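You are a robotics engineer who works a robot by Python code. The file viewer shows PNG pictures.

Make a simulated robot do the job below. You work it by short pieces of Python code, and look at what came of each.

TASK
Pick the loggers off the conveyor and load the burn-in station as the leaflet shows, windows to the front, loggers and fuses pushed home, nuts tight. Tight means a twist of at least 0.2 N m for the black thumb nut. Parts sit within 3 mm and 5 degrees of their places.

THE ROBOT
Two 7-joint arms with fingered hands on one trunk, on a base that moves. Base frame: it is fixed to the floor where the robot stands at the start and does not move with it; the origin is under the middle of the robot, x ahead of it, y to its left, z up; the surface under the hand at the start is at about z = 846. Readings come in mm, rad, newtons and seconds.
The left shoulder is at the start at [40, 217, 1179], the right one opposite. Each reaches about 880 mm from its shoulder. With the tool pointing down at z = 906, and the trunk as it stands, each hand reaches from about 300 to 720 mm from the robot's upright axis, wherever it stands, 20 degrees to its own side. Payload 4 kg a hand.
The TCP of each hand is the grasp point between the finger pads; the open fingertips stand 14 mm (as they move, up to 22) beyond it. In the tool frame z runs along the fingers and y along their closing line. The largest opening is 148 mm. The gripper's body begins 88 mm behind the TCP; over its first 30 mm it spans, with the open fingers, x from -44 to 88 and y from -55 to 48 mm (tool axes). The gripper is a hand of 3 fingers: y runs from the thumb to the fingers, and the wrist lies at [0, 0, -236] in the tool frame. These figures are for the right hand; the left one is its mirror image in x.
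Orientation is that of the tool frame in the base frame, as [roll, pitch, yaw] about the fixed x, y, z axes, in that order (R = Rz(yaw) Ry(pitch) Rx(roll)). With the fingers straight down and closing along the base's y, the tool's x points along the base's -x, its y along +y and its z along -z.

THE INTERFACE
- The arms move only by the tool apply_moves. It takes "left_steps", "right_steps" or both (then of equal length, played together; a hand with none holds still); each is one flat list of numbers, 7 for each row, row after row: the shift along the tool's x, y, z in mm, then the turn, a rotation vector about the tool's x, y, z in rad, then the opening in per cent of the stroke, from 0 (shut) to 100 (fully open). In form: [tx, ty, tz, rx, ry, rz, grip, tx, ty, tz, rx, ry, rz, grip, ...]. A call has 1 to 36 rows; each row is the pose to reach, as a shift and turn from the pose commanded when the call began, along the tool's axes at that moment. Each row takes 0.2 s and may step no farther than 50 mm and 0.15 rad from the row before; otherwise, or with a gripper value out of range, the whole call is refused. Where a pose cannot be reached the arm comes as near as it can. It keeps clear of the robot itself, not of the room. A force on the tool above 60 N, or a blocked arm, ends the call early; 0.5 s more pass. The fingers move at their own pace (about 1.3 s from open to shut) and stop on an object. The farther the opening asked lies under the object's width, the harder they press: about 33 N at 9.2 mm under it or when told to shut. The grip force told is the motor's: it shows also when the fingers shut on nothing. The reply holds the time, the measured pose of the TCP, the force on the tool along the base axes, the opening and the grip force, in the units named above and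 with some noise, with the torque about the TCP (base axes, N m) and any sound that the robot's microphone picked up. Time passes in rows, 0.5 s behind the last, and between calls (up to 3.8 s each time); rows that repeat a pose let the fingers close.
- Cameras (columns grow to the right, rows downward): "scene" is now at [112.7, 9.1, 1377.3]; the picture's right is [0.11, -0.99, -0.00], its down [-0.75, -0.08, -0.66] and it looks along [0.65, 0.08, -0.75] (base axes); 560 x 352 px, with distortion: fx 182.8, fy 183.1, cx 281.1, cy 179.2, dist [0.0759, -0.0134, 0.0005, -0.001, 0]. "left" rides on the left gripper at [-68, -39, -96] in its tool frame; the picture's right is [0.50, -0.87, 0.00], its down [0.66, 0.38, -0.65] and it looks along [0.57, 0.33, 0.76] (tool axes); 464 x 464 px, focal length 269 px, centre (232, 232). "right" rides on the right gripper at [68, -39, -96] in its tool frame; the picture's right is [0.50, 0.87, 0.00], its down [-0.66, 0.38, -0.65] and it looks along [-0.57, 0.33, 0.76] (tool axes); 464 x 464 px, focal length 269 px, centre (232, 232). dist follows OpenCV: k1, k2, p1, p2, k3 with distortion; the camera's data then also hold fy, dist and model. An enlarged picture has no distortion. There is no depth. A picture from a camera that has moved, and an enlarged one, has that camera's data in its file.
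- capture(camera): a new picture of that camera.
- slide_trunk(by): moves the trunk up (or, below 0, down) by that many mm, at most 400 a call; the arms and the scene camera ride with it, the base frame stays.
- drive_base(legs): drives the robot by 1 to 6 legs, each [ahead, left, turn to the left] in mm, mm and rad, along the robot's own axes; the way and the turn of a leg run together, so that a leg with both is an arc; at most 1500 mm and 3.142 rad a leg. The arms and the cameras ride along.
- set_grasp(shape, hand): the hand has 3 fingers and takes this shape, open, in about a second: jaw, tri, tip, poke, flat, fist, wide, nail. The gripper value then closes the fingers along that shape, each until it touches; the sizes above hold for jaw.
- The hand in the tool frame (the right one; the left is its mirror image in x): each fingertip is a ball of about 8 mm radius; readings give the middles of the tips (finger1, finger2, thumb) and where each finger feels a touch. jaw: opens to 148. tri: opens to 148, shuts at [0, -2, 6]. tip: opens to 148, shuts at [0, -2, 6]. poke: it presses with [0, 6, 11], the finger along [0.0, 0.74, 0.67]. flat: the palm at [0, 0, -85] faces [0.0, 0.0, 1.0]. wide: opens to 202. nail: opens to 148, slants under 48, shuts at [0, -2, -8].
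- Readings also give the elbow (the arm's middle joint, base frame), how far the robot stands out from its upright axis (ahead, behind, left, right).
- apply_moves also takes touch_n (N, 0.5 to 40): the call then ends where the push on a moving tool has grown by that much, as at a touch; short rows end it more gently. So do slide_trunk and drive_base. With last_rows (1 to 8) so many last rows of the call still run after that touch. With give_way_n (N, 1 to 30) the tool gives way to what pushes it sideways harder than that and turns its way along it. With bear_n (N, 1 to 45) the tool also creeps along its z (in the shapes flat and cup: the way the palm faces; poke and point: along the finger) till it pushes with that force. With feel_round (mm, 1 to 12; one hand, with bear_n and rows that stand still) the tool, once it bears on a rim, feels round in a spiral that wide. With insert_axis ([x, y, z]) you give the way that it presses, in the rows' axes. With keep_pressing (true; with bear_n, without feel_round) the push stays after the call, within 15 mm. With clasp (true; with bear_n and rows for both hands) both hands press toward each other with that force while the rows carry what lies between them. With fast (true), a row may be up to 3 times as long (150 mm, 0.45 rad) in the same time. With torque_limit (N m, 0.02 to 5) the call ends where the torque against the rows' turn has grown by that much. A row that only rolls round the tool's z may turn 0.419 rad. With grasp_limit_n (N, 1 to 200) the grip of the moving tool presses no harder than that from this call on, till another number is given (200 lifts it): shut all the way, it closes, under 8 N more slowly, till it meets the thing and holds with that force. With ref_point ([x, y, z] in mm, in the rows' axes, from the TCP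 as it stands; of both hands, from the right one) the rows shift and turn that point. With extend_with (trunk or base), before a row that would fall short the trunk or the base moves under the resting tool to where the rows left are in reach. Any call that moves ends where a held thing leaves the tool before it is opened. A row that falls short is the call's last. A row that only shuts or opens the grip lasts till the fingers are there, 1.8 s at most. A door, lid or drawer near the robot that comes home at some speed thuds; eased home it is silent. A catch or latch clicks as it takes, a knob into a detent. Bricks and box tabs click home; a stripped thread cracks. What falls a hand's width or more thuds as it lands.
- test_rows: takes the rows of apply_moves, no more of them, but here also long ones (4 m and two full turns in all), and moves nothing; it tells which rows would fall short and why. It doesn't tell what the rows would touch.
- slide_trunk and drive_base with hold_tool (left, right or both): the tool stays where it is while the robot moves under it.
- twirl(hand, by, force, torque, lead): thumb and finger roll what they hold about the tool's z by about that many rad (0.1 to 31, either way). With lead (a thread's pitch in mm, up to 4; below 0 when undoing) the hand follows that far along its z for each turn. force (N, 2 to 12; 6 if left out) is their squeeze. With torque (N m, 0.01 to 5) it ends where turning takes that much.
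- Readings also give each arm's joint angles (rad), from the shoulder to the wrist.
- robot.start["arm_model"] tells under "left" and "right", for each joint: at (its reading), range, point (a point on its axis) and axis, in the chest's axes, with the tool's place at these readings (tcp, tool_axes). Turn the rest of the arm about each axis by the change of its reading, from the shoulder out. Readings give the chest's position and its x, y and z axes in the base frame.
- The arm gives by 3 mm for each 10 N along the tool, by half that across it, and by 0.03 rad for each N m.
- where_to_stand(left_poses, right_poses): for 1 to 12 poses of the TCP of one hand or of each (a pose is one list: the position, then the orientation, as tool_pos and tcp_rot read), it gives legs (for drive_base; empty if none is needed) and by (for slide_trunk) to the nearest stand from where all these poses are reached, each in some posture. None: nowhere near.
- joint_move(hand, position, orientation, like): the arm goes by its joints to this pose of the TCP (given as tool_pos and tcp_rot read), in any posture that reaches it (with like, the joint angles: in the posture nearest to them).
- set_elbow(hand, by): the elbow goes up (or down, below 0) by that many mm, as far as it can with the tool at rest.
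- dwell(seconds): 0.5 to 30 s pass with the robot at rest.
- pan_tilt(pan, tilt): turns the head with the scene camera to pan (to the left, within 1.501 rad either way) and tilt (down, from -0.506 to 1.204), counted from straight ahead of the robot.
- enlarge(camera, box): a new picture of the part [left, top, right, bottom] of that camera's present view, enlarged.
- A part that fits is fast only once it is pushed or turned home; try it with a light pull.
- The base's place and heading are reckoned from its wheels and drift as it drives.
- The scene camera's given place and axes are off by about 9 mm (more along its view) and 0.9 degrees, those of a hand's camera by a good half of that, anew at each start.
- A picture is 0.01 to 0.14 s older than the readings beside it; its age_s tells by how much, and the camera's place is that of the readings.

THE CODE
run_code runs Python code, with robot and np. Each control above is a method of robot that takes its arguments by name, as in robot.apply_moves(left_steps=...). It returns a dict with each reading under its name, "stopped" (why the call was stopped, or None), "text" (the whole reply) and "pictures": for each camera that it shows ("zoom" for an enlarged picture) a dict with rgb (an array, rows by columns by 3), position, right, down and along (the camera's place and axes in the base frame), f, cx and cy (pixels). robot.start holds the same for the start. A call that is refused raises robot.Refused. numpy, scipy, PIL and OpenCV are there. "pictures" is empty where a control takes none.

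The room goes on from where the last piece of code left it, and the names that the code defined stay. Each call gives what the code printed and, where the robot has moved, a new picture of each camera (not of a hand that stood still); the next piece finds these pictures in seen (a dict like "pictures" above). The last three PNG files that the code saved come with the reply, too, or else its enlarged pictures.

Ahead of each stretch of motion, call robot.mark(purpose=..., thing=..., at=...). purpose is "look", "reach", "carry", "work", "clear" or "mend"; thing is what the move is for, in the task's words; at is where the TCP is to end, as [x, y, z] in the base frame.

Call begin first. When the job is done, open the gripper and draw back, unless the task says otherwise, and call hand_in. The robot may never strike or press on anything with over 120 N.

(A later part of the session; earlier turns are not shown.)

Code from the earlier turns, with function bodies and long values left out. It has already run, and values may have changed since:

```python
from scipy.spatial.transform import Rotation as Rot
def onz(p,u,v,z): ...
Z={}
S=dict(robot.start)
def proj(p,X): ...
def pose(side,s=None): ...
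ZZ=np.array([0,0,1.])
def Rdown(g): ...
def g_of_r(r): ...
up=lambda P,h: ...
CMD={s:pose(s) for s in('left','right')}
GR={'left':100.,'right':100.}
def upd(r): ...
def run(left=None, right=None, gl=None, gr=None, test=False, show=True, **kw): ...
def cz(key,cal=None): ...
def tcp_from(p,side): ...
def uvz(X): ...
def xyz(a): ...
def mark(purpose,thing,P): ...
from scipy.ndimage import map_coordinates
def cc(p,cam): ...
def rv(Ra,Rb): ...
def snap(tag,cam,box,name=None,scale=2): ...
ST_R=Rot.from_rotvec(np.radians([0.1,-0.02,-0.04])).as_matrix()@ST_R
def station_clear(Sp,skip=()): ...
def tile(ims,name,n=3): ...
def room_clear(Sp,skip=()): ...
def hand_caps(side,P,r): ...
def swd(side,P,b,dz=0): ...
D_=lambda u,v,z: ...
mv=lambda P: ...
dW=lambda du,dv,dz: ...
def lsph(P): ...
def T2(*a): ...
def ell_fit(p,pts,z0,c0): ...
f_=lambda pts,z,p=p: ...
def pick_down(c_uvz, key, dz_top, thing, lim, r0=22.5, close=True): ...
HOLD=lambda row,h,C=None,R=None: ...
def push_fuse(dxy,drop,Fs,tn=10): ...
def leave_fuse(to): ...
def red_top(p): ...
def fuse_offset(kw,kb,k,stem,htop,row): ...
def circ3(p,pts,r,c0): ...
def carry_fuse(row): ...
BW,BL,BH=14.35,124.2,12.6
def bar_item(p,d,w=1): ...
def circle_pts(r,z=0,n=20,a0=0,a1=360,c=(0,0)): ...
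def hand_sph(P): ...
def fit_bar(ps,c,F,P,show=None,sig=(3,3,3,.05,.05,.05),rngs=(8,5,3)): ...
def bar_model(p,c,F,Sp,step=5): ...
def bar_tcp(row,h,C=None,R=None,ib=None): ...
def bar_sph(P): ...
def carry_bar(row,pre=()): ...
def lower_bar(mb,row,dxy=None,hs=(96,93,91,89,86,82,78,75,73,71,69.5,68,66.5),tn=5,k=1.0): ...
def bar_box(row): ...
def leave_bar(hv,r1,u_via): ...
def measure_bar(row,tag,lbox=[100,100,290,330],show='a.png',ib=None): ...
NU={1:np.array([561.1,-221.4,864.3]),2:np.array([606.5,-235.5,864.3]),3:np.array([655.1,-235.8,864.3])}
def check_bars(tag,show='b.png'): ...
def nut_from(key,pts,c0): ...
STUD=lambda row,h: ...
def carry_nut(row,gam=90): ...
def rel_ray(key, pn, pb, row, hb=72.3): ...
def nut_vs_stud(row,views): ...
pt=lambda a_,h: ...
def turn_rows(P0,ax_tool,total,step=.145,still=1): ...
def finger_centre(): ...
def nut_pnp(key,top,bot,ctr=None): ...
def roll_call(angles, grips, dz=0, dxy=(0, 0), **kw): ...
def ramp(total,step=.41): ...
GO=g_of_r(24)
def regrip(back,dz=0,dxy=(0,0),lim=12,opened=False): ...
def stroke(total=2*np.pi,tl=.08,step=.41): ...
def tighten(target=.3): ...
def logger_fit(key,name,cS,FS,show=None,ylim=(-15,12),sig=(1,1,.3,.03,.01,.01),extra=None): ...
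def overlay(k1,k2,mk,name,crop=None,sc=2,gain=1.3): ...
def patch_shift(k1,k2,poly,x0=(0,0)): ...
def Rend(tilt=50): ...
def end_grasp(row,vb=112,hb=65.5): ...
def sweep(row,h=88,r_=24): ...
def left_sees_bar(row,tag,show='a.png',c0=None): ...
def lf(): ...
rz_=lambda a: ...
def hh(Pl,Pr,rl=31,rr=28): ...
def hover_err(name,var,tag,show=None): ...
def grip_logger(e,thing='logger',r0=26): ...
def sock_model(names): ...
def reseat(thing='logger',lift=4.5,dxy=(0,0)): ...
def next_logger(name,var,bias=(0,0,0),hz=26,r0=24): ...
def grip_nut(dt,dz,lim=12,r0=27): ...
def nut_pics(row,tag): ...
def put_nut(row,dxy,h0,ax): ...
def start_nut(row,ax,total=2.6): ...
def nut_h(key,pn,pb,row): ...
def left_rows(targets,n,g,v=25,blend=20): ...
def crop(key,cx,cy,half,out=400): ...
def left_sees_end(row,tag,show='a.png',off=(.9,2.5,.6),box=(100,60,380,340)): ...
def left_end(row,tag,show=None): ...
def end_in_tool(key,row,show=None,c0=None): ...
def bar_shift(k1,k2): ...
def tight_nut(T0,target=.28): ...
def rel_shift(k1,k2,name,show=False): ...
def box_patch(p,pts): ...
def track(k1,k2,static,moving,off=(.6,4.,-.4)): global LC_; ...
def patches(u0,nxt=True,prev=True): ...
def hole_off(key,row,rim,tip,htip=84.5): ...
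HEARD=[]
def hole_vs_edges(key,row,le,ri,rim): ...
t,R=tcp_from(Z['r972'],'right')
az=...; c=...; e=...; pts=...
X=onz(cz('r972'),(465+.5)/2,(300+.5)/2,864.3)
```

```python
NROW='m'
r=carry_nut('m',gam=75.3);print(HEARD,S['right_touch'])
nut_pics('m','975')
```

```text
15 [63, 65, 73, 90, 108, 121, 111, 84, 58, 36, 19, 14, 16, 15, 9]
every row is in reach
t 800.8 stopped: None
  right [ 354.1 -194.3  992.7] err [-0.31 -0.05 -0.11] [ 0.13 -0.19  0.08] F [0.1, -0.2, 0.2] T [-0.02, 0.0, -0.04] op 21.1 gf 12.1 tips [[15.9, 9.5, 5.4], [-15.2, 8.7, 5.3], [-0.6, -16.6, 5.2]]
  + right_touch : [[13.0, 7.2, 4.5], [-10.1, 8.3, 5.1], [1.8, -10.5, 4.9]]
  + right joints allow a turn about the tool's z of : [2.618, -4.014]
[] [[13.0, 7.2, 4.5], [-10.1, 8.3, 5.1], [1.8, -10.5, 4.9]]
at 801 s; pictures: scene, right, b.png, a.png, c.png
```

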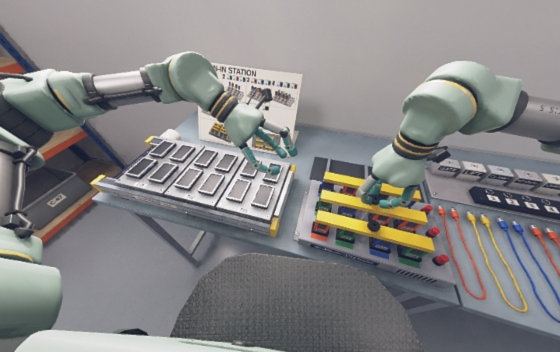

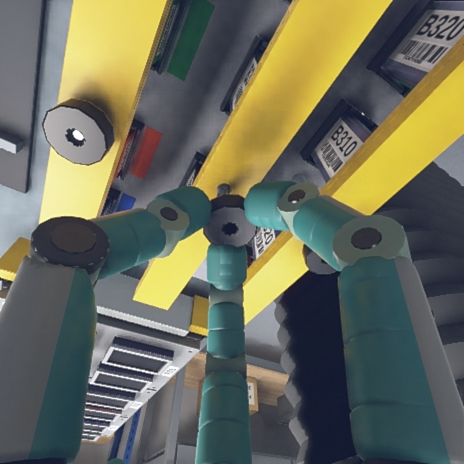

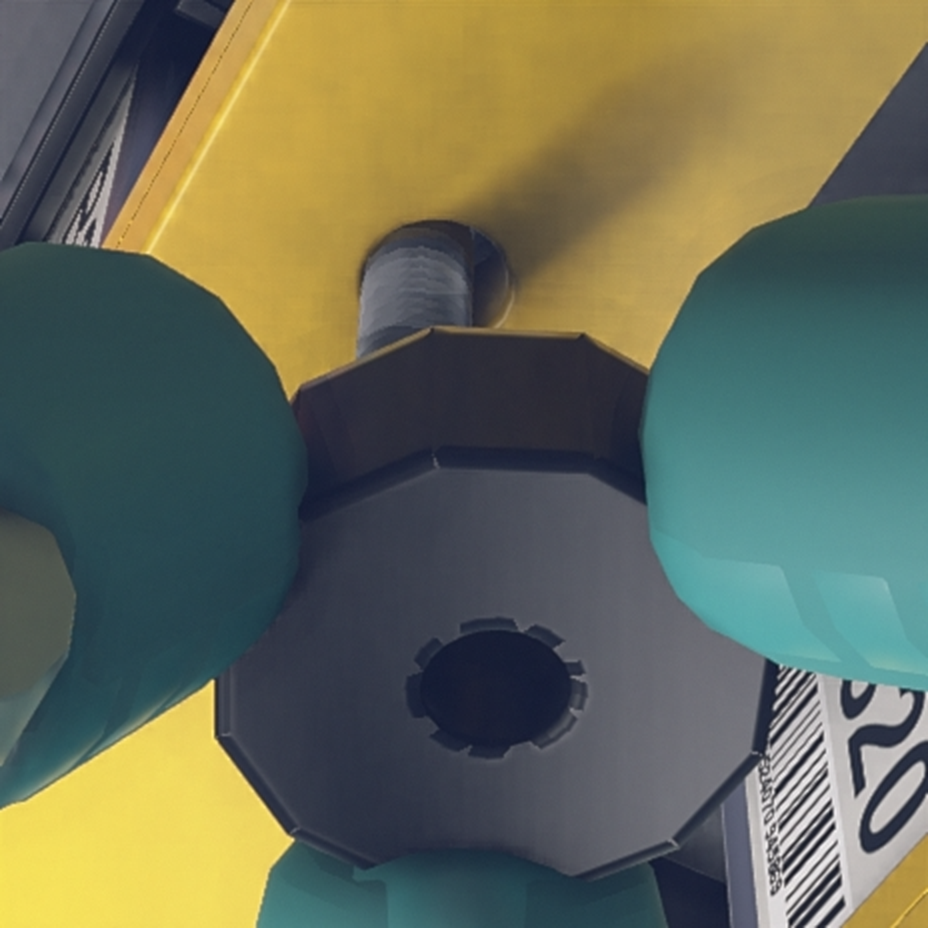

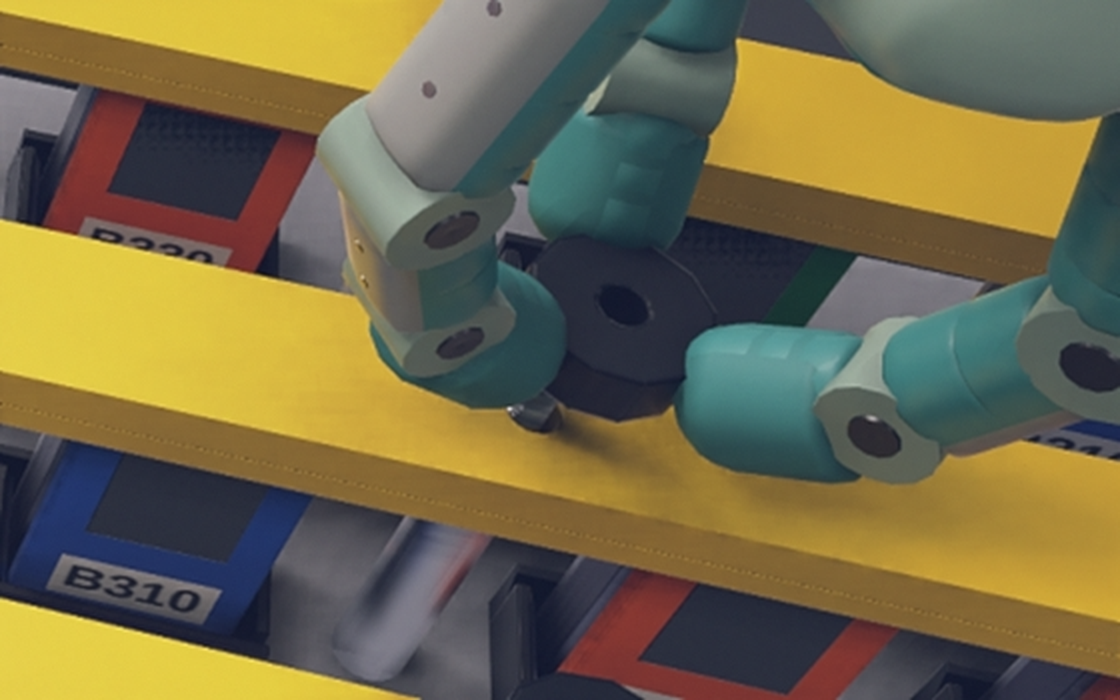

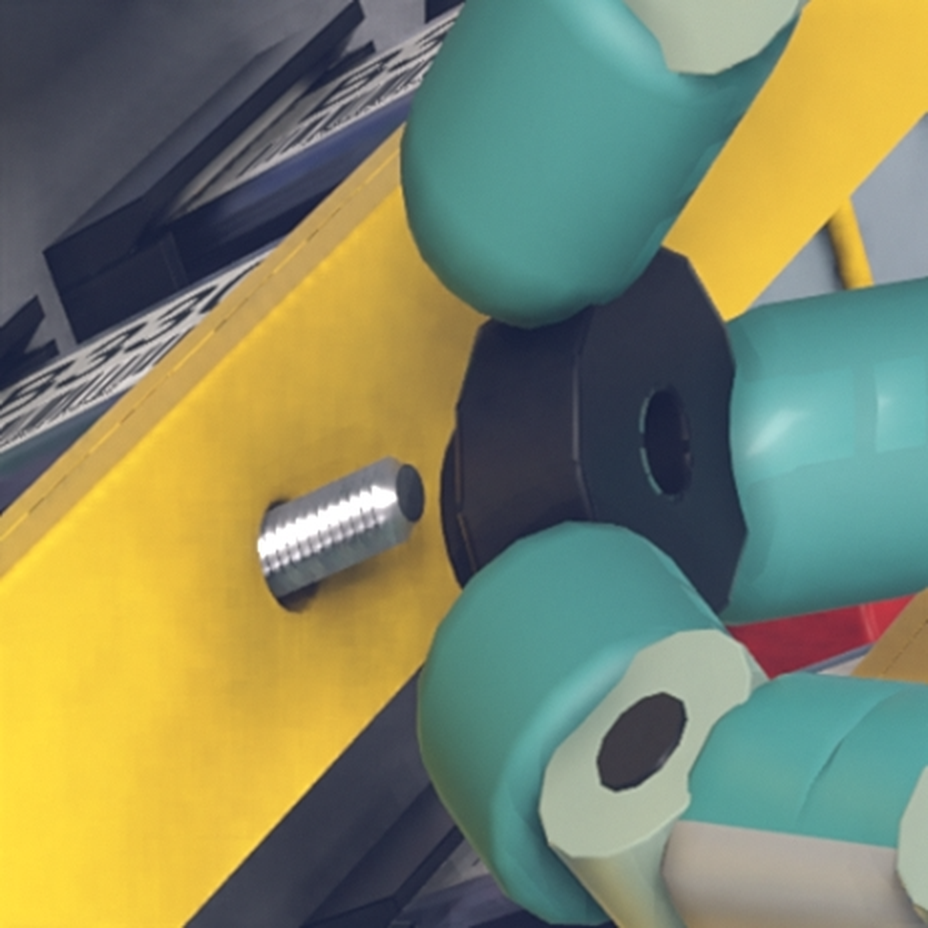

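```python
X=nut_vs_stud('m',[('r975',(496,687),(437,282)),('s975',(624,304),(535,412)),('l975',(667,442),(289,555))])
print('from the stud',X+[-.66,-.68,0])
c,F=nut_pnp('r975',[(436,455),(590,458),(216,738),(290,837),(760,757),(678,850),(588,881)],[(434,326),(585,333),(297,391)])
t,R=tcp_from(Z['r975'],'right');print(ST_R.T@(t-STUD('m',0)))
```

```text
shifts [[-0.9, -0.4, -0.1], [-1.2, -0.3, -0.6], [-0.1, -0.4, 0.5]]
[0, 1] [ -3.31  -0.64 104.46] [0.17 0.17]
[0, 2] [ -3.51  -0.71 104.37] [0.06 0.06]
[1, 2] [ -3.43  -0.38 104.66] [0.09 0.09]
[0, 1, 2] [ -3.4   -0.6  104.47] [0.17 0.21 0.13]
from the stud [ -4.06  -1.28 104.47]
pnp 13.9 in tool [0.74 2.5  0.22] axis leans [-0.52 -0.58] yaw 12.973333689821292
[ -0.33   0.64 104.74]
at 801 s; pictures: none, as the robot has not moved
```

```python
r,h=put_nut('m',(4.0,1.25),104.5,None)
nut_pics('m','976');print(HEARD,S['right_touch'])
```

```text
t 802.2 stopped: stopped in row 5 (right hand): the force on the tool changed by as much as was asked; the commanded pose now lies on the row's line, as far along as the tool got
  right [ 357.8 -194.3  987.9] err [-0.8  -0.24  9.19] [ 0.19  0.04 -0.04] F [0.0, -1.1, 0.9] T [-0.04, -0.01, 0.0] op 21.1 gf 12.1 tips [[15.9, 9.5, 5.4], [-15.2, 8.7, 5.3], [-0.6, -16.6, 5.2]]
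  + right_touch : [[10.9, 8.6, 5.5], [-11.1, 7.1, 4.3], [1.7, -11.5, 5.5]]
  + right joints allow a turn about the tool's z of : [2.618, -4.014]
  + stopped in row 5 (right hand) : the force on the tool changed by as much as was asked; the commanded pose now lies on the row's line, as far along as the tool got
moved [ 3.58  0.93 -4.8 ] top at 99.69871380622057 None [0.0, -1.1, 0.9]
[] [[10.9, 8.6, 5.5], [-11.1, 7.1, 4.3], [1.7, -11.5, 5.5]]
at 802 s; pictures: scene, right, b.png, a.png, c.png
```

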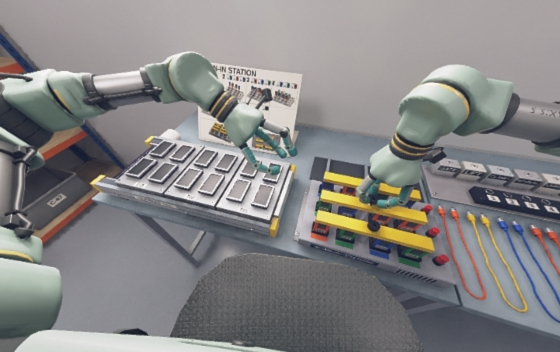

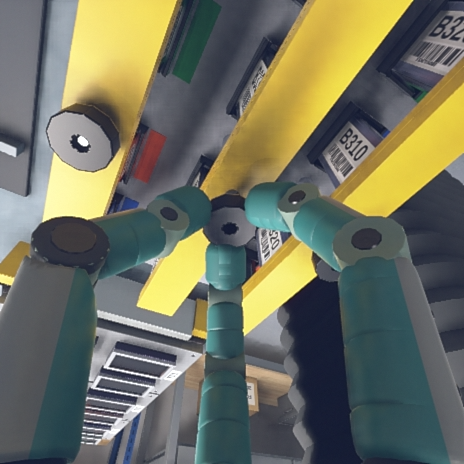

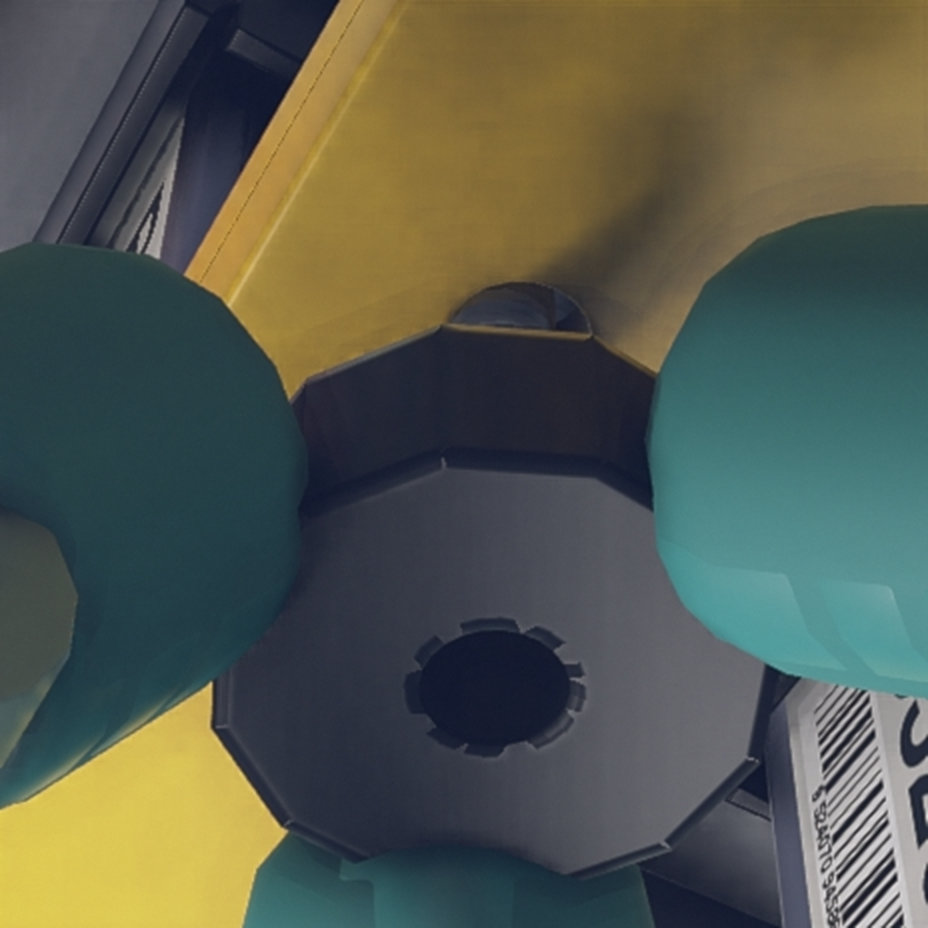

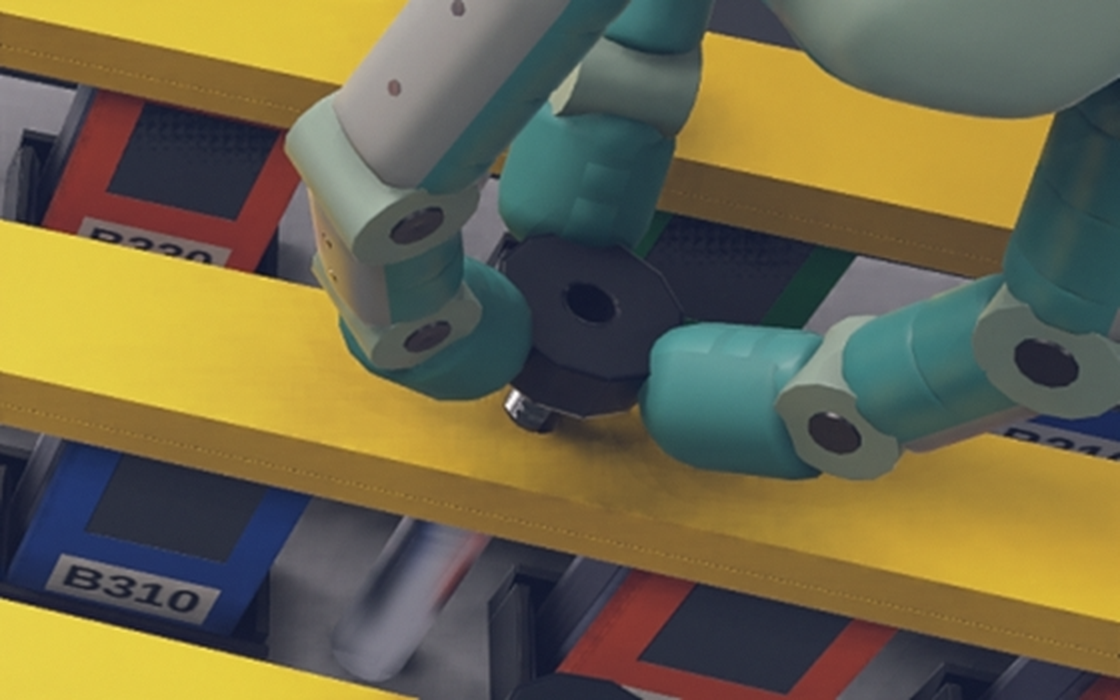

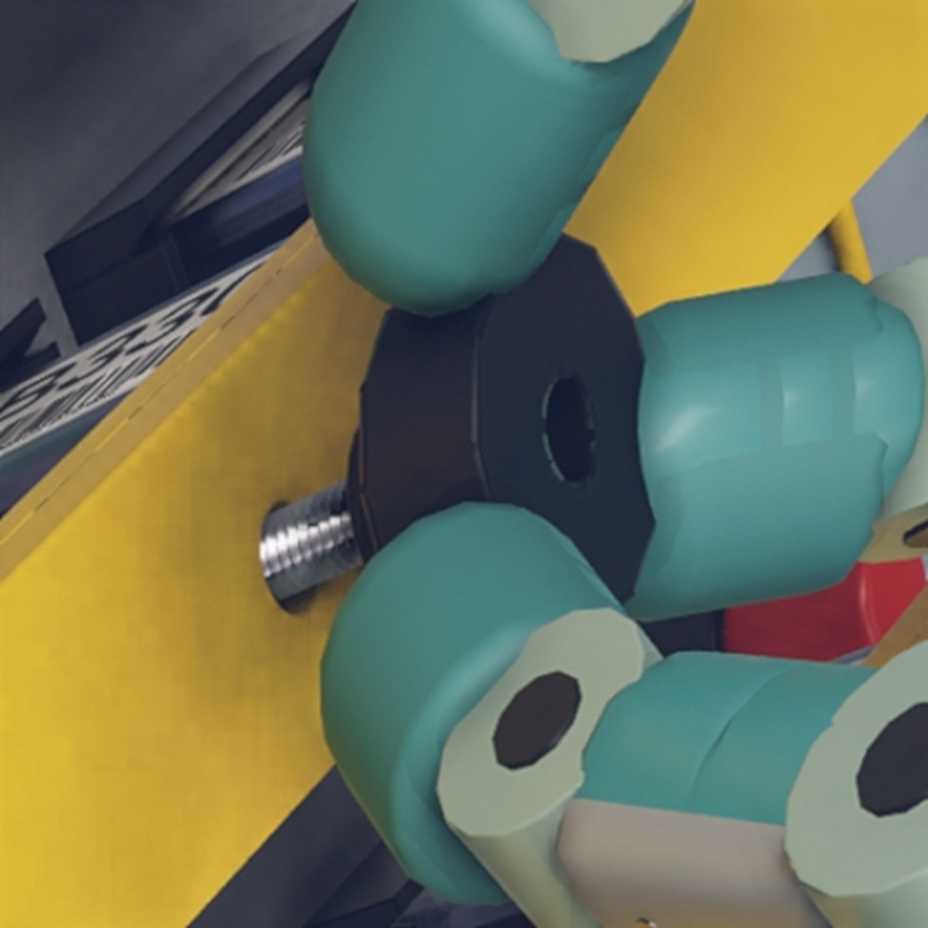

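```python
X=nut_vs_stud('m',[('r976',(495,686),(520,347)),('s976',(590,302),(533,412)),('l976',(570,430),(289,556))])
print('from the stud',X+[-.66,-.68,0])
c,F=nut_pnp('r976',[(443,455),(598,460),(211,728),(283,829),(755,762),(668,855),(574,878)],[(443,324),(593,334),(305,381)])
# the same from the stud's tip in the last left picture
for k,pn,pb in(('l975',(667,442),(411,492)),):
    (o,d),s_=rel_ray(k,pn,pb,'m',84.5);print(s_)
    B=STUD('m',0);t=(104.5-(ST_R.T@(o-B))[2])/(ST_R.T@d)[2];print(ST_R.T@(o+d*t-B))
(o,d),s_=rel_ray('l976',(570,430),(411,493),'m',84.5);B=STUD('m',0)
for h_ in(98.5,99,99.5):
    t=(h_-(ST_R.T@(o-B))[2])/(ST_R.T@d)[2];print(ST_R.T@(o+d*t-B))
```

```text
shifts [[0.5, -0.2, -0.2], [-1.2, -0.5, -0.5], [-0.1, -0.3, 0.6]]
[0, 1] [ 0.72  1.44 98.75] [0.09 0.09]
[0, 2] [ 0.52  1.43 98.7 ] [0.12 0.12]
[1, 2] [ 0.52  1.65 98.97] [0.09 0.09]
[0, 1, 2] [ 0.6   1.48 98.79] [0.14 0.15 0.17]
from the stud [-0.06  0.8  98.79]
pnp 12.6 in tool [0.67 2.42 0.35] axis leans [-0.13  0.27] yaw 10.983925050938753
[-0.66 -0.3   0.92]
[ -4.27  -1.28 104.5 ]
[-0.43  0.28 98.5 ]
[-0.23  1.12 99.  ]
[-0.04  1.97 99.5 ]
at 802 s; pictures: none, as the robot has not moved
```

```python
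P0=CMD['right'];z0=pose('right')[0];Pc=(P0[0]+ST_R@[.1,-.8,0],P0[1]);mark('carry','black thumb nut',up(Pc,-7.4))
r=run(None,[up(Pc,-h) for h in (0,1,2.5,4,5.5,6.7,7.6,8.6)],None,0,touch_n=3,show=False)
mv_=ST_R.T@(pose('right')[0]-z0);print('moved',mv_,'top at',98.8+mv_[2],r.get('heard'),S['right_ft_force'],r['stopped'])
if r['stopped']: CMD['right']=(np.r_[Pc[0][:2],P0[0][2]+mv_[2]],P0[1])
nut_pics('m','977');print(HEARD,S['right_touch'])
```

```text
moved [-0.12  0.06 -8.  ] top at 90.79987311893386 None [-0.2, -1.5, 0.0] None
[] [[12.3, 7.2, 6.1], [-10.6, 7.4, 4.1], [1.4, -11.7, 5.1]]
at 804 s; pictures: scene, right, b.png, a.png, c.png
```

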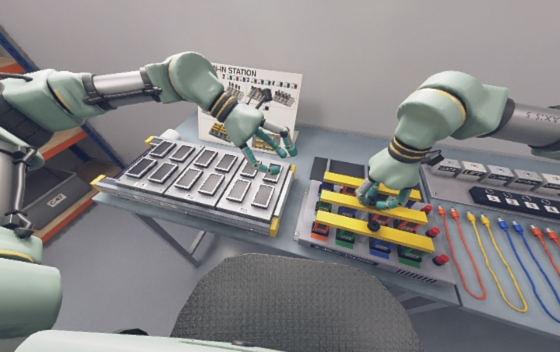

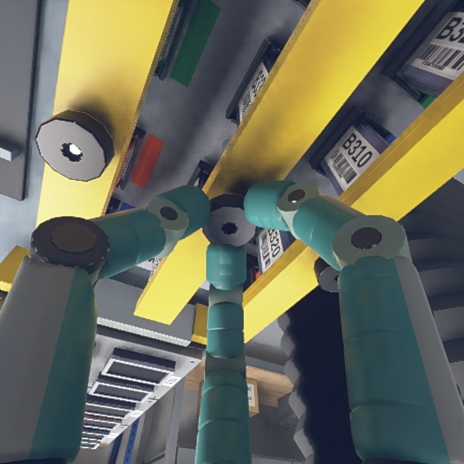

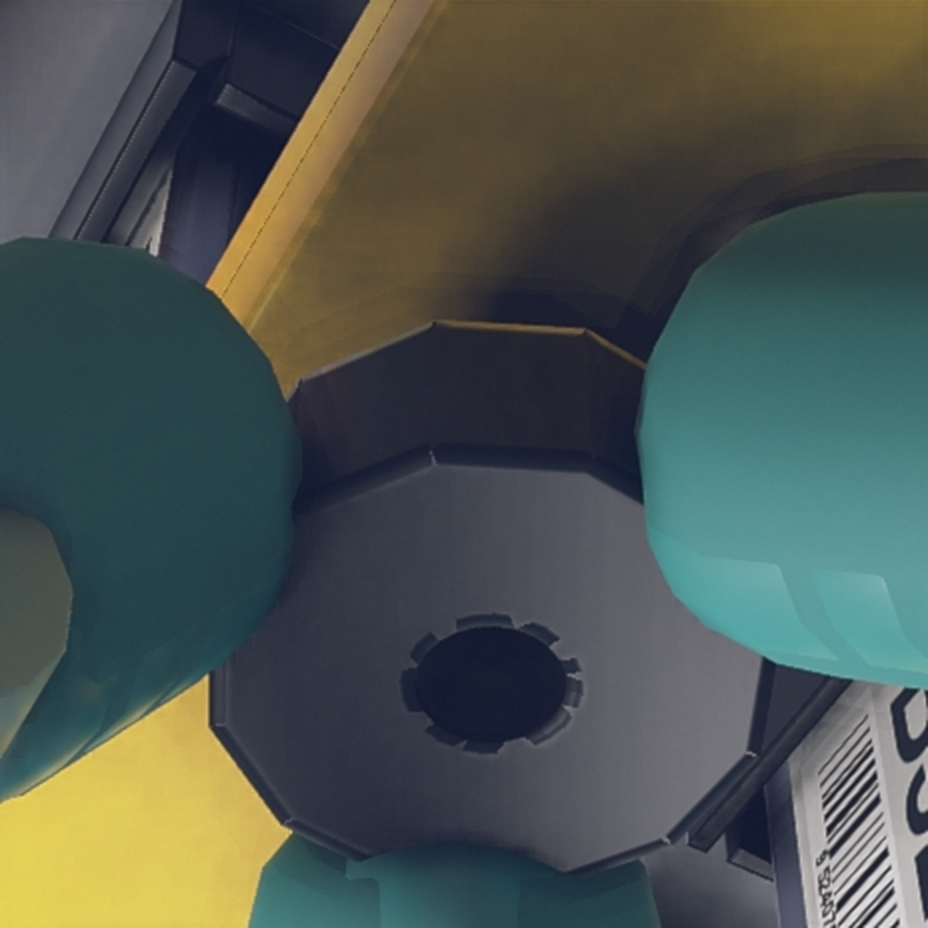

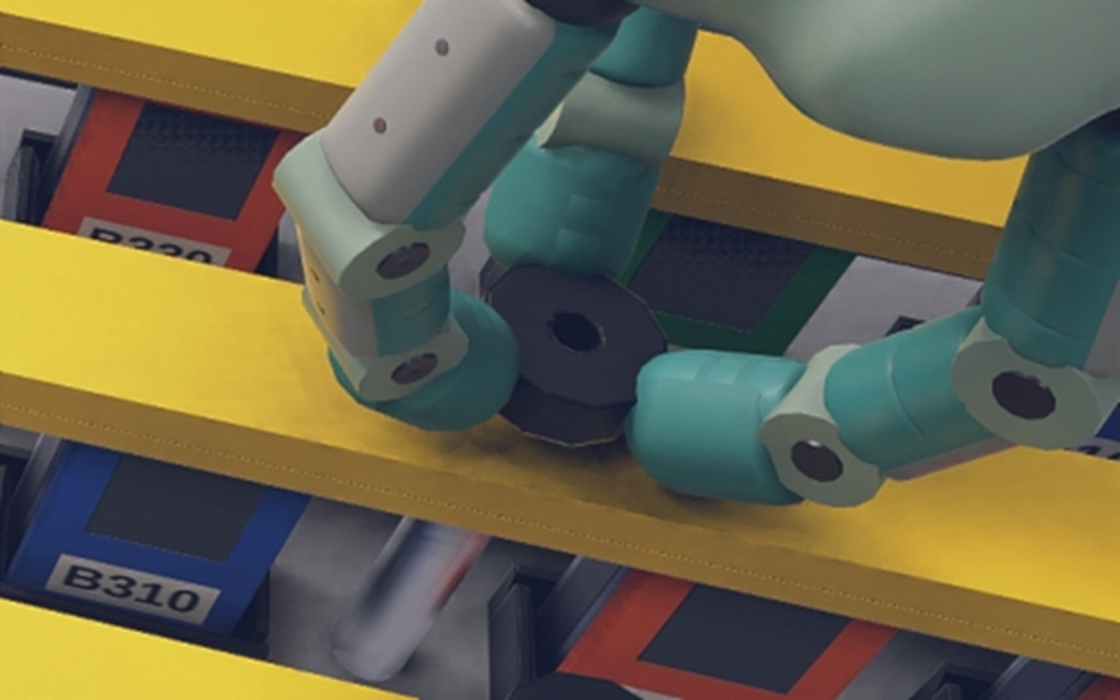

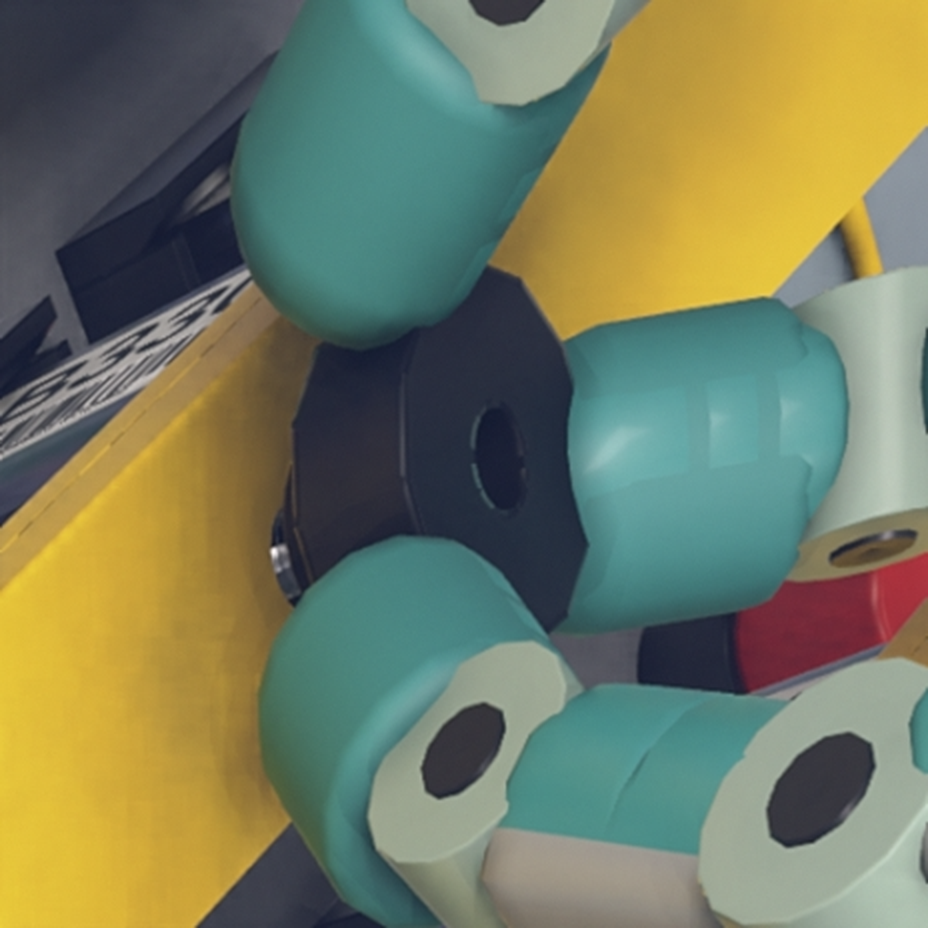

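```python
print('nut top',nut_h('l977',(498,458),(300,563),'m'))
ax=np.array([.7,1.0]);P0=CMD['right'];z0=pose('right')[0]
Rp=turn_rows((P0[0]+ST_R@[0,-.3,0],P0[1]),np.r_[ax,0],2.5);mark('work','black thumb nut',Rp[-1])
r=run(None,Rp,None,0,bear_n=3);dz=pose('right')[0][2]-z0[2];print('sank',dz,r.get('heard'),ST_R.T@(pose('right')[0]-STUD('m',0)))
if not r['stopped']: CMD['right']=(Rp[-1][0]+dz*ZZ,Rp[-1][1])
nut_pics('m','978');print(HEARD,S['right_touch'])
```

```text
nut top [ 1.08 -0.09 91.07]
t 808.6 stopped: None
  right [ 354.5 -196.3  979.7] err [-2.11  0.3   0.3 ] [-0.05 -0.18  0.07] F [-3.4, 0.5, 2.4] T [0.0, 0.05, 0.02] op 20.4 gf 12.2 tips [[16.4, 9.1, 4.7], [-15.6, 8.2, 3.9], [-0.2, -15.6, 5.5]]
  + right_touch : [[10.7, 7.1, 5.3], [-9.8, 6.7, 5.2], [1.6, -12.0, 6.5]]
  + right joints allow a turn about the tool's z of : [0.175, -6.283]
sank -0.1999999999999318 None [ 0.91 -1.38 92.9 ]
[] [[10.7, 7.1, 5.3], [-9.8, 6.7, 5.2], [1.6, -12.0, 6.5]]
at 809 s; pictures: scene, right, b.png, a.png, c.png
```

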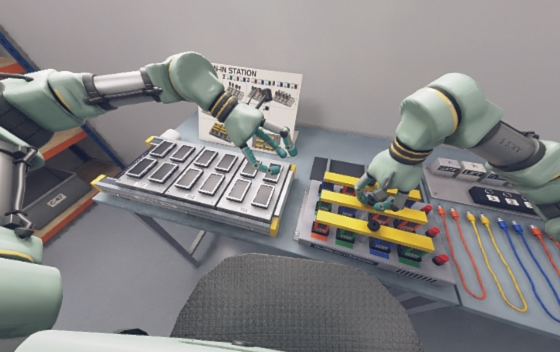

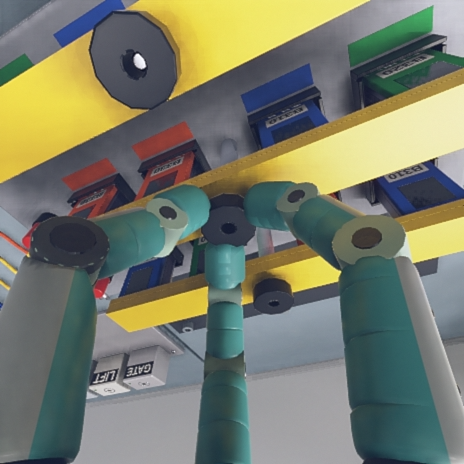

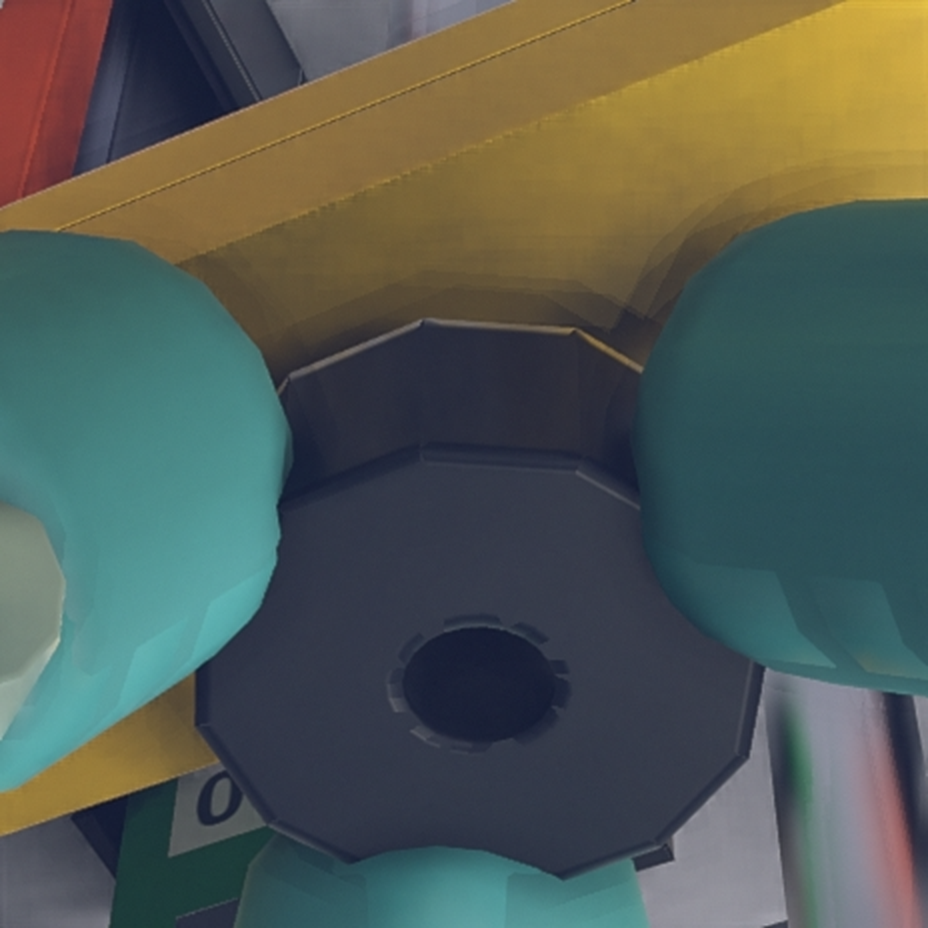

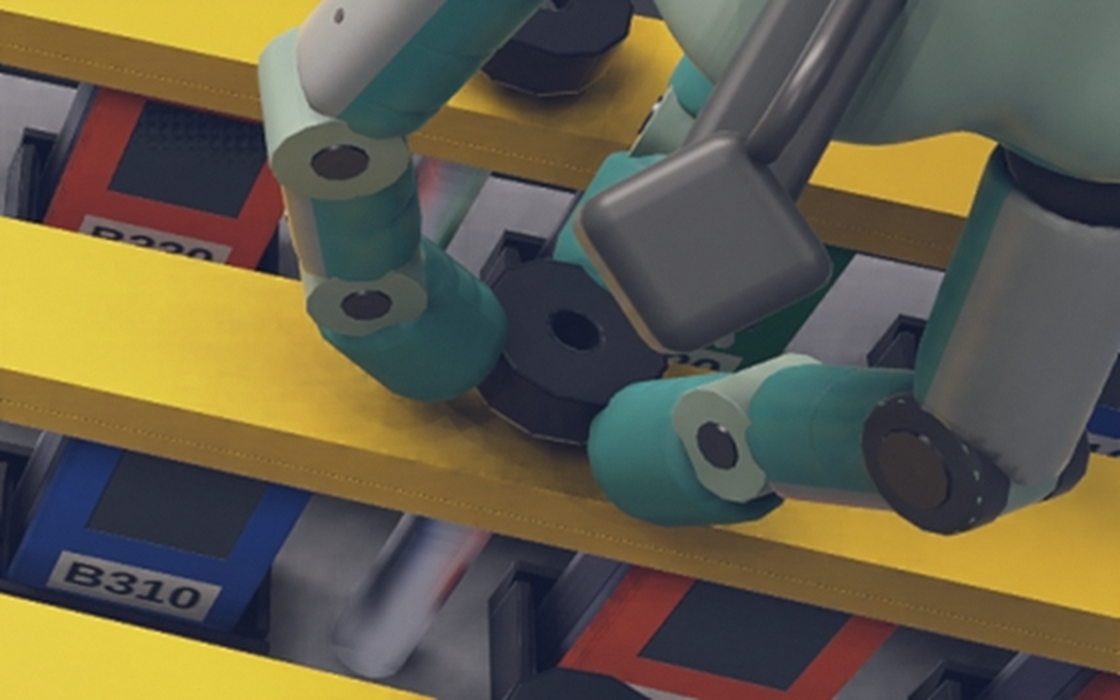

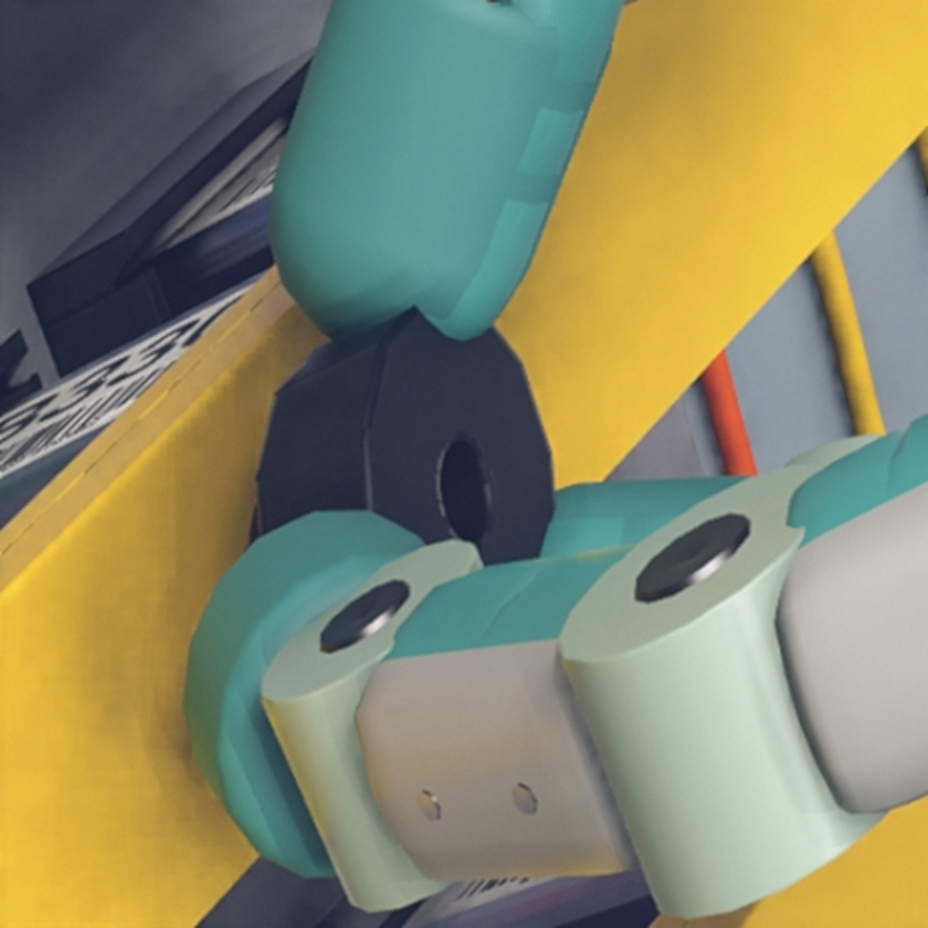

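```python
def bar_ends(row,tag,show=True):
    p=cc(robot.capture(camera='scene')['pictures']['scene'],'s');ims=[]
    for s_,y in(('L',100),('R',-100)):
        key=('box',row,s_)
        if key not in BOX:
            u,v=proj(p,STUD(row,62)+ST_R@[0,y,0])[0];BOX[key]=[int(u)-24,int(v)-15,int(u)+24,int(v)+15]
        ims.append(snap('s'+tag+s_,'scene',BOX[key])['rgb'])
    if show: tile(ims,'a.png',2)
BOX={}
bar_ends('m','979');check_bars('979')
R1=CMD['right'][1];CEN=(CMD['right'][0]+R1@np.r_[ax,0]+ST_R@[-.45,.15,0]);print('stud in the commanded frame',ST_R.T@(CEN-STUD('m',0)))
Rn=Rdown(255.3);print(ST_R.T@Rn)
for rr in(35,33):
  for h in(92,84,75):
    Pn=(np.r_[CEN[:2],STUD('m',h)[2]]+ST_R@[11,0,0],Rn);Sp=hand_caps('right',Pn,rr)
    print(rr,h,room_clear(Sp,('barm','loggers')),round(station_clear(Sp)),'nut',round(min(np.hypot(max(np.linalg.norm(s[:2]-CEN[:2])-12.9,0),max(s[2]-STUD('m',91)[2],STUD('m',81)[2]-s[2],0))-s[3] for s in Sp),1))
print(BW,BH,BL)
```

```text
b [-4.56  1.2  77.21] [ 0.56 -0.02 -0.06] (0.1, 105, 165)
m [-4.24  0.99 76.85] [0.43 0.15 0.47] (0.08, 146, 165)
f [-2.13  2.69 77.22] [0.68 0.06 0.26] (0.07, 162, 165)
stud in the commanded frame [ 2.95  0.17 92.4 ]
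[[-0.  1.  0.]
 [ 1.  0. -0.]
 [-0.  0. -1.]]
35 92 ('loggers', 11) 11 nut 2.8
35 84 ('loggers', 10) 10 nut 3.1
35 75 ('loggers', 8) 8 nut 5.0
33 92 ('loggers', 9) 9 nut 0.8
33 84 ('loggers', 8) 8 nut 1.2
33 75 ('loggers', 6) 6 nut 3.3
14.35 12.6 124.2
at 809 s; pictures: a.png
```

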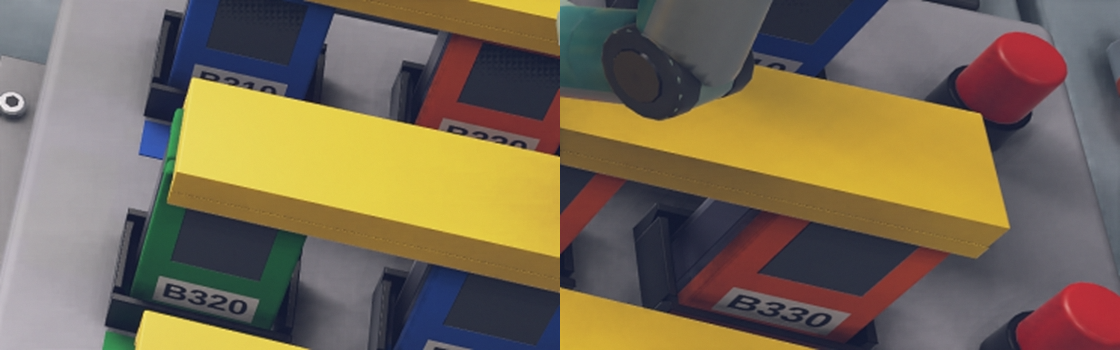

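```python
def roll_shift(angles,shifts,grips,test=False,**kw):
    # rows that roll round the tool's z (clockwise from above is positive) and shift (base axes)
    P0=CMD['right'];st=[]
    for a_,s_,g_ in zip(angles,shifts,grips):
        w=(a_+np.pi)%(2*np.pi)-np.pi;t_=P0[1].T@np.array(s_,float);st+=[float(t_[0]),float(t_[1]),float(t_[2]),0.,0.,float(w),float(g_)]
    if test: print(robot.test_rows(right_steps=st)['text'][:200]);return
    r=robot.apply_moves(right_steps=st,**kw);upd(r);GR['right']=grips[-1]
    CMD['right']=(P0[0]+shifts[-1],P0[1]@Rot.from_rotvec([0,0,angles[-1]]).as_matrix())
    p,R=pose('right');gam=np.degrees(np.arctan2(*(-R[:2,1])[::-1]))+90
    print('t',r['time_s'],r['stopped'],'| pos',ST_R.T@(p-STUD(NROW,0)),'gam %.1f'%gam,'F',S['right_ft_force'],'T',S['right_ft_torque'],'gf',S['right_gripper_force'],'tips',S['right_fingertips'],'touch',S.get('right_touch'),'room',S["right joints allow a turn about the tool's z of"],r.get('heard') or '')
    if r['stopped']: CMD['right']=(CMD['right'][0],R)
    return r
P0=CMD['right'];s0=np.r_[(CEN-P0[0])[:2],0]
back=2.5+np.pi;A=[0.]+ramp(-back);n=len(A)
sh=[s0]*n+[s0+ST_R@[7,0,-3],s0+ST_R@[11,0,-10],s0+ST_R@[11,0,-16],s0+ST_R@[11,0,-17.4]];A+=[A[-1]]*4
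G=[GO]*(n-3)+[g_of_r(36)]*7
print(np.degrees(Rot.from_matrix(P0[1]@Rot.from_rotvec([0,0,A[-1]]).as_matrix()@Rn.T).as_rotvec()),len(A),len(G))
mark('mend','yellow bar',(P0[0]+sh[-1],Rn))
r=roll_shift(A,sh,G)
bar_ends('m','980');snap('r980','right',[152,132,312,292],'b.png',2);print(HEARD)
```

```text
[0. 0. 0.] 20 20
t 813.0 None | pos [12.7   0.14 75.59] gam 255.3 F [-0.1, 0.2, -0.7] T [0.02, 0.01, 0.03] gf 0.0 tips [[31.3, 18.0, 6.4], [-31.4, 18.2, 6.2], [0.5, -35.8, 6.0]] touch [[10.7, 7.1, 5.3], [-9.8, 6.7, 5.2], [1.6, -12.0, 6.5]] room [5.76, -0.873] 
[]
at 813 s; pictures: scene, right, a.png, b.png
```

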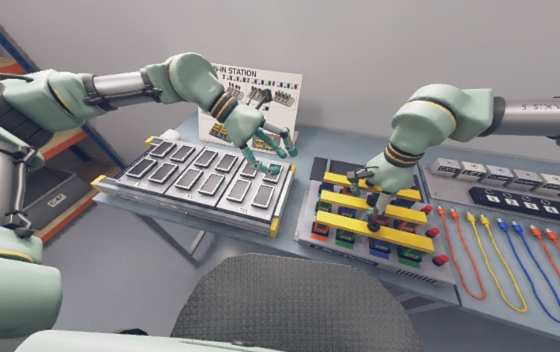

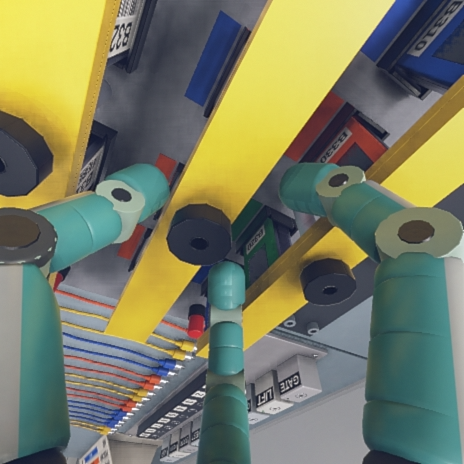

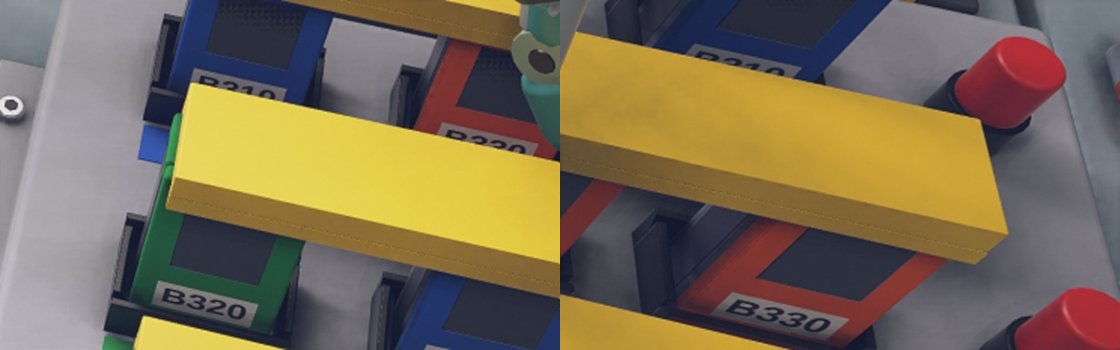

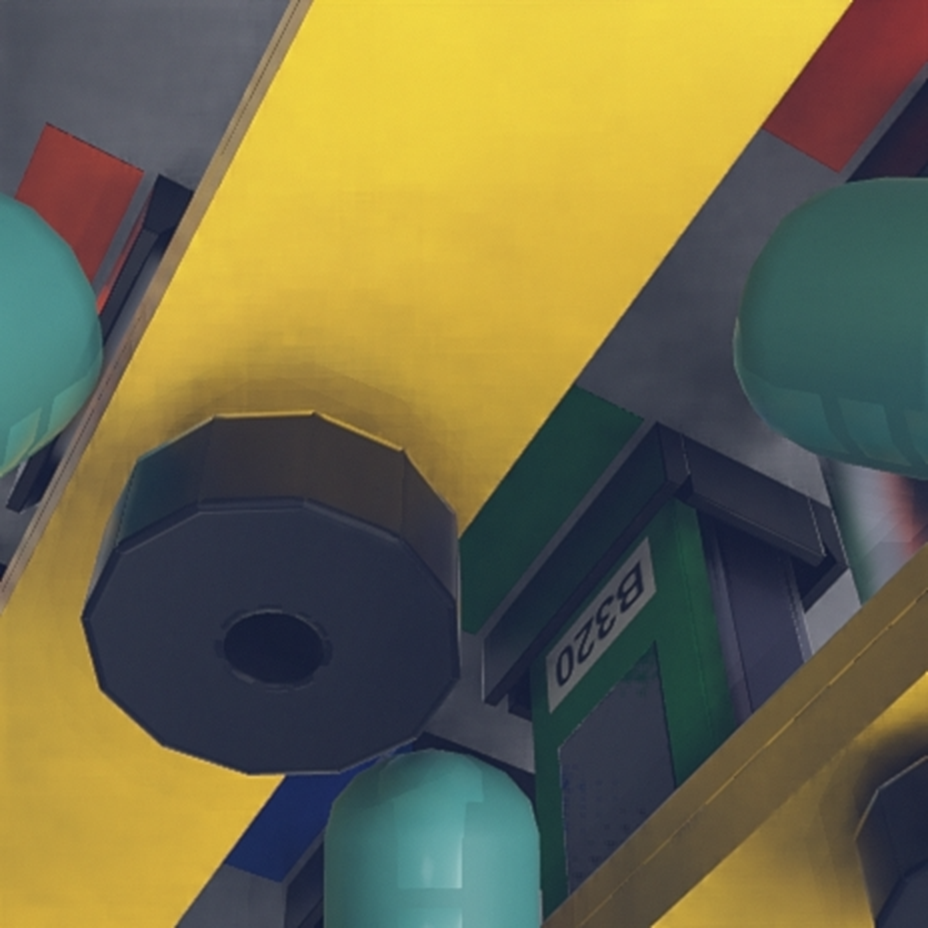

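```python
def edge_line(key,p0,p1,chan=lambda im:im[...,0]+im[...,1]-2*im[...,2]*0,hw=6,n=25):
    # refine a straight edge given in doubled-picture pixels; returns points in picture pixels
    im=chan(Z[key]['rgb'].astype(np.float32));a=(np.array(p0)+.5)/2-.5;b=(np.array(p1)+.5)/2-.5;t=(b-a)/np.linalg.norm(b-a);nn=np.array([-t[1],t[0]]);out=[]
    s=np.arange(-hw/2,hw/2+.01,.1)
    for k in np.linspace(0,1,n):
        c=a+(b-a)*k;pr=np.mean([map_coordinates(im,[(c+t*j)[1]+s*nn[1],(c+t*j)[0]+s*nn[0]],order=3,mode='nearest') for j in(-2,-1,0,1,2)],0);g=np.abs(np.gradient(pr));g=np.maximum(g-g.max()*.5,0);out.append(c+nn*(g@s/g.sum()))
    return np.array(out)
def bar_in_tool(key,near,far):
    p=cz(key);t,R=tcp_from(Z[key],'right');E=[edge_line(key,*near),edge_line(key,*far)];res=[]
    for h in(STUD('m',72.3)[2],):
        Q=[np.array([ST_R.T@(onz(p,x,y,h)-t) for x,y in e]) for e in E];L=[np.polyfit(q[:,1],q[:,0],1) for q in Q]
        o=ST_R.T@(np.array(p['position'])-t);k=2*BW/abs(L[1][1]-L[0][1])
        print('edges from the TCP at y=0',[round(l[1],2) for l in L],'slopes deg',[round(np.degrees(l[0]),2) for l in L],'scaled to the width',[round(o[0]+(l[1]-o[0])*k,2) for l in L],'top from TCP',round(o[2]+(Q[0][0,2]-o[2])*k,2),'hand yaw',rv(R,Rdown(255.3)))
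bar_in_tool('r980',[(306,15),(125,365)],[(840,16),(475,522)])
def track(row,t0,t1):
    out={}
    for s_ in 'LR':
        k0,k1='s'+t0+s_,'s'+t1+s_;pb,pr=TP[row,s_];b=patch_shift(k0,k1,np.array(pb),x0=TX);r_=patch_shift(k0,k1,np.array(pr),x0=TX)
        p=cz(k0);c=np.mean(pb,0);h=STUD(row,68)[2];d=b[0]-r_[0];out[s_]=ST_R.T@(onz(p,c[0]+d[0],c[1]+d[1],h)-onz(p,c[0],c[1],h));print(s_,'bar',b,'ref',r_,'moved',out[s_][:2])
    return out
TP={('m','L'):([(180,120),(215,120),(290,195),(285,225),(171,200)],[(135,235),(165,215),(300,250),(270,320),(130,290)]),
    ('m','R'):([(420,150),(445,150),(455,235),(420,265),(340,245),(350,205)],[(125,300),(200,230),(370,265),(300,340),(200,330)])}
TX=(-1,5)
track('m','979','980')
```

```text
edges from the TCP at y=0 [np.float64(-26.47), np.float64(2.84)] slopes deg [np.float64(-0.15), np.float64(-0.22)] scaled to the width [np.float64(-26.69), np.float64(2.01)] top from TCP -1.55 hand yaw [-0.05 -0.17 -0.01]
L bar (array([-1.34,  5.38]), np.float64(0.002)) ref (array([-1.21,  4.72]), np.float64(0.005)) moved [-0.2   0.01]
R bar (array([-1.47,  5.63]), np.float64(0.02)) ref (array([-1.33,  5.12]), np.float64(0.009)) moved [-0.14  0.05]
at 813 s; pictures: none, as the robot has not moved
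```

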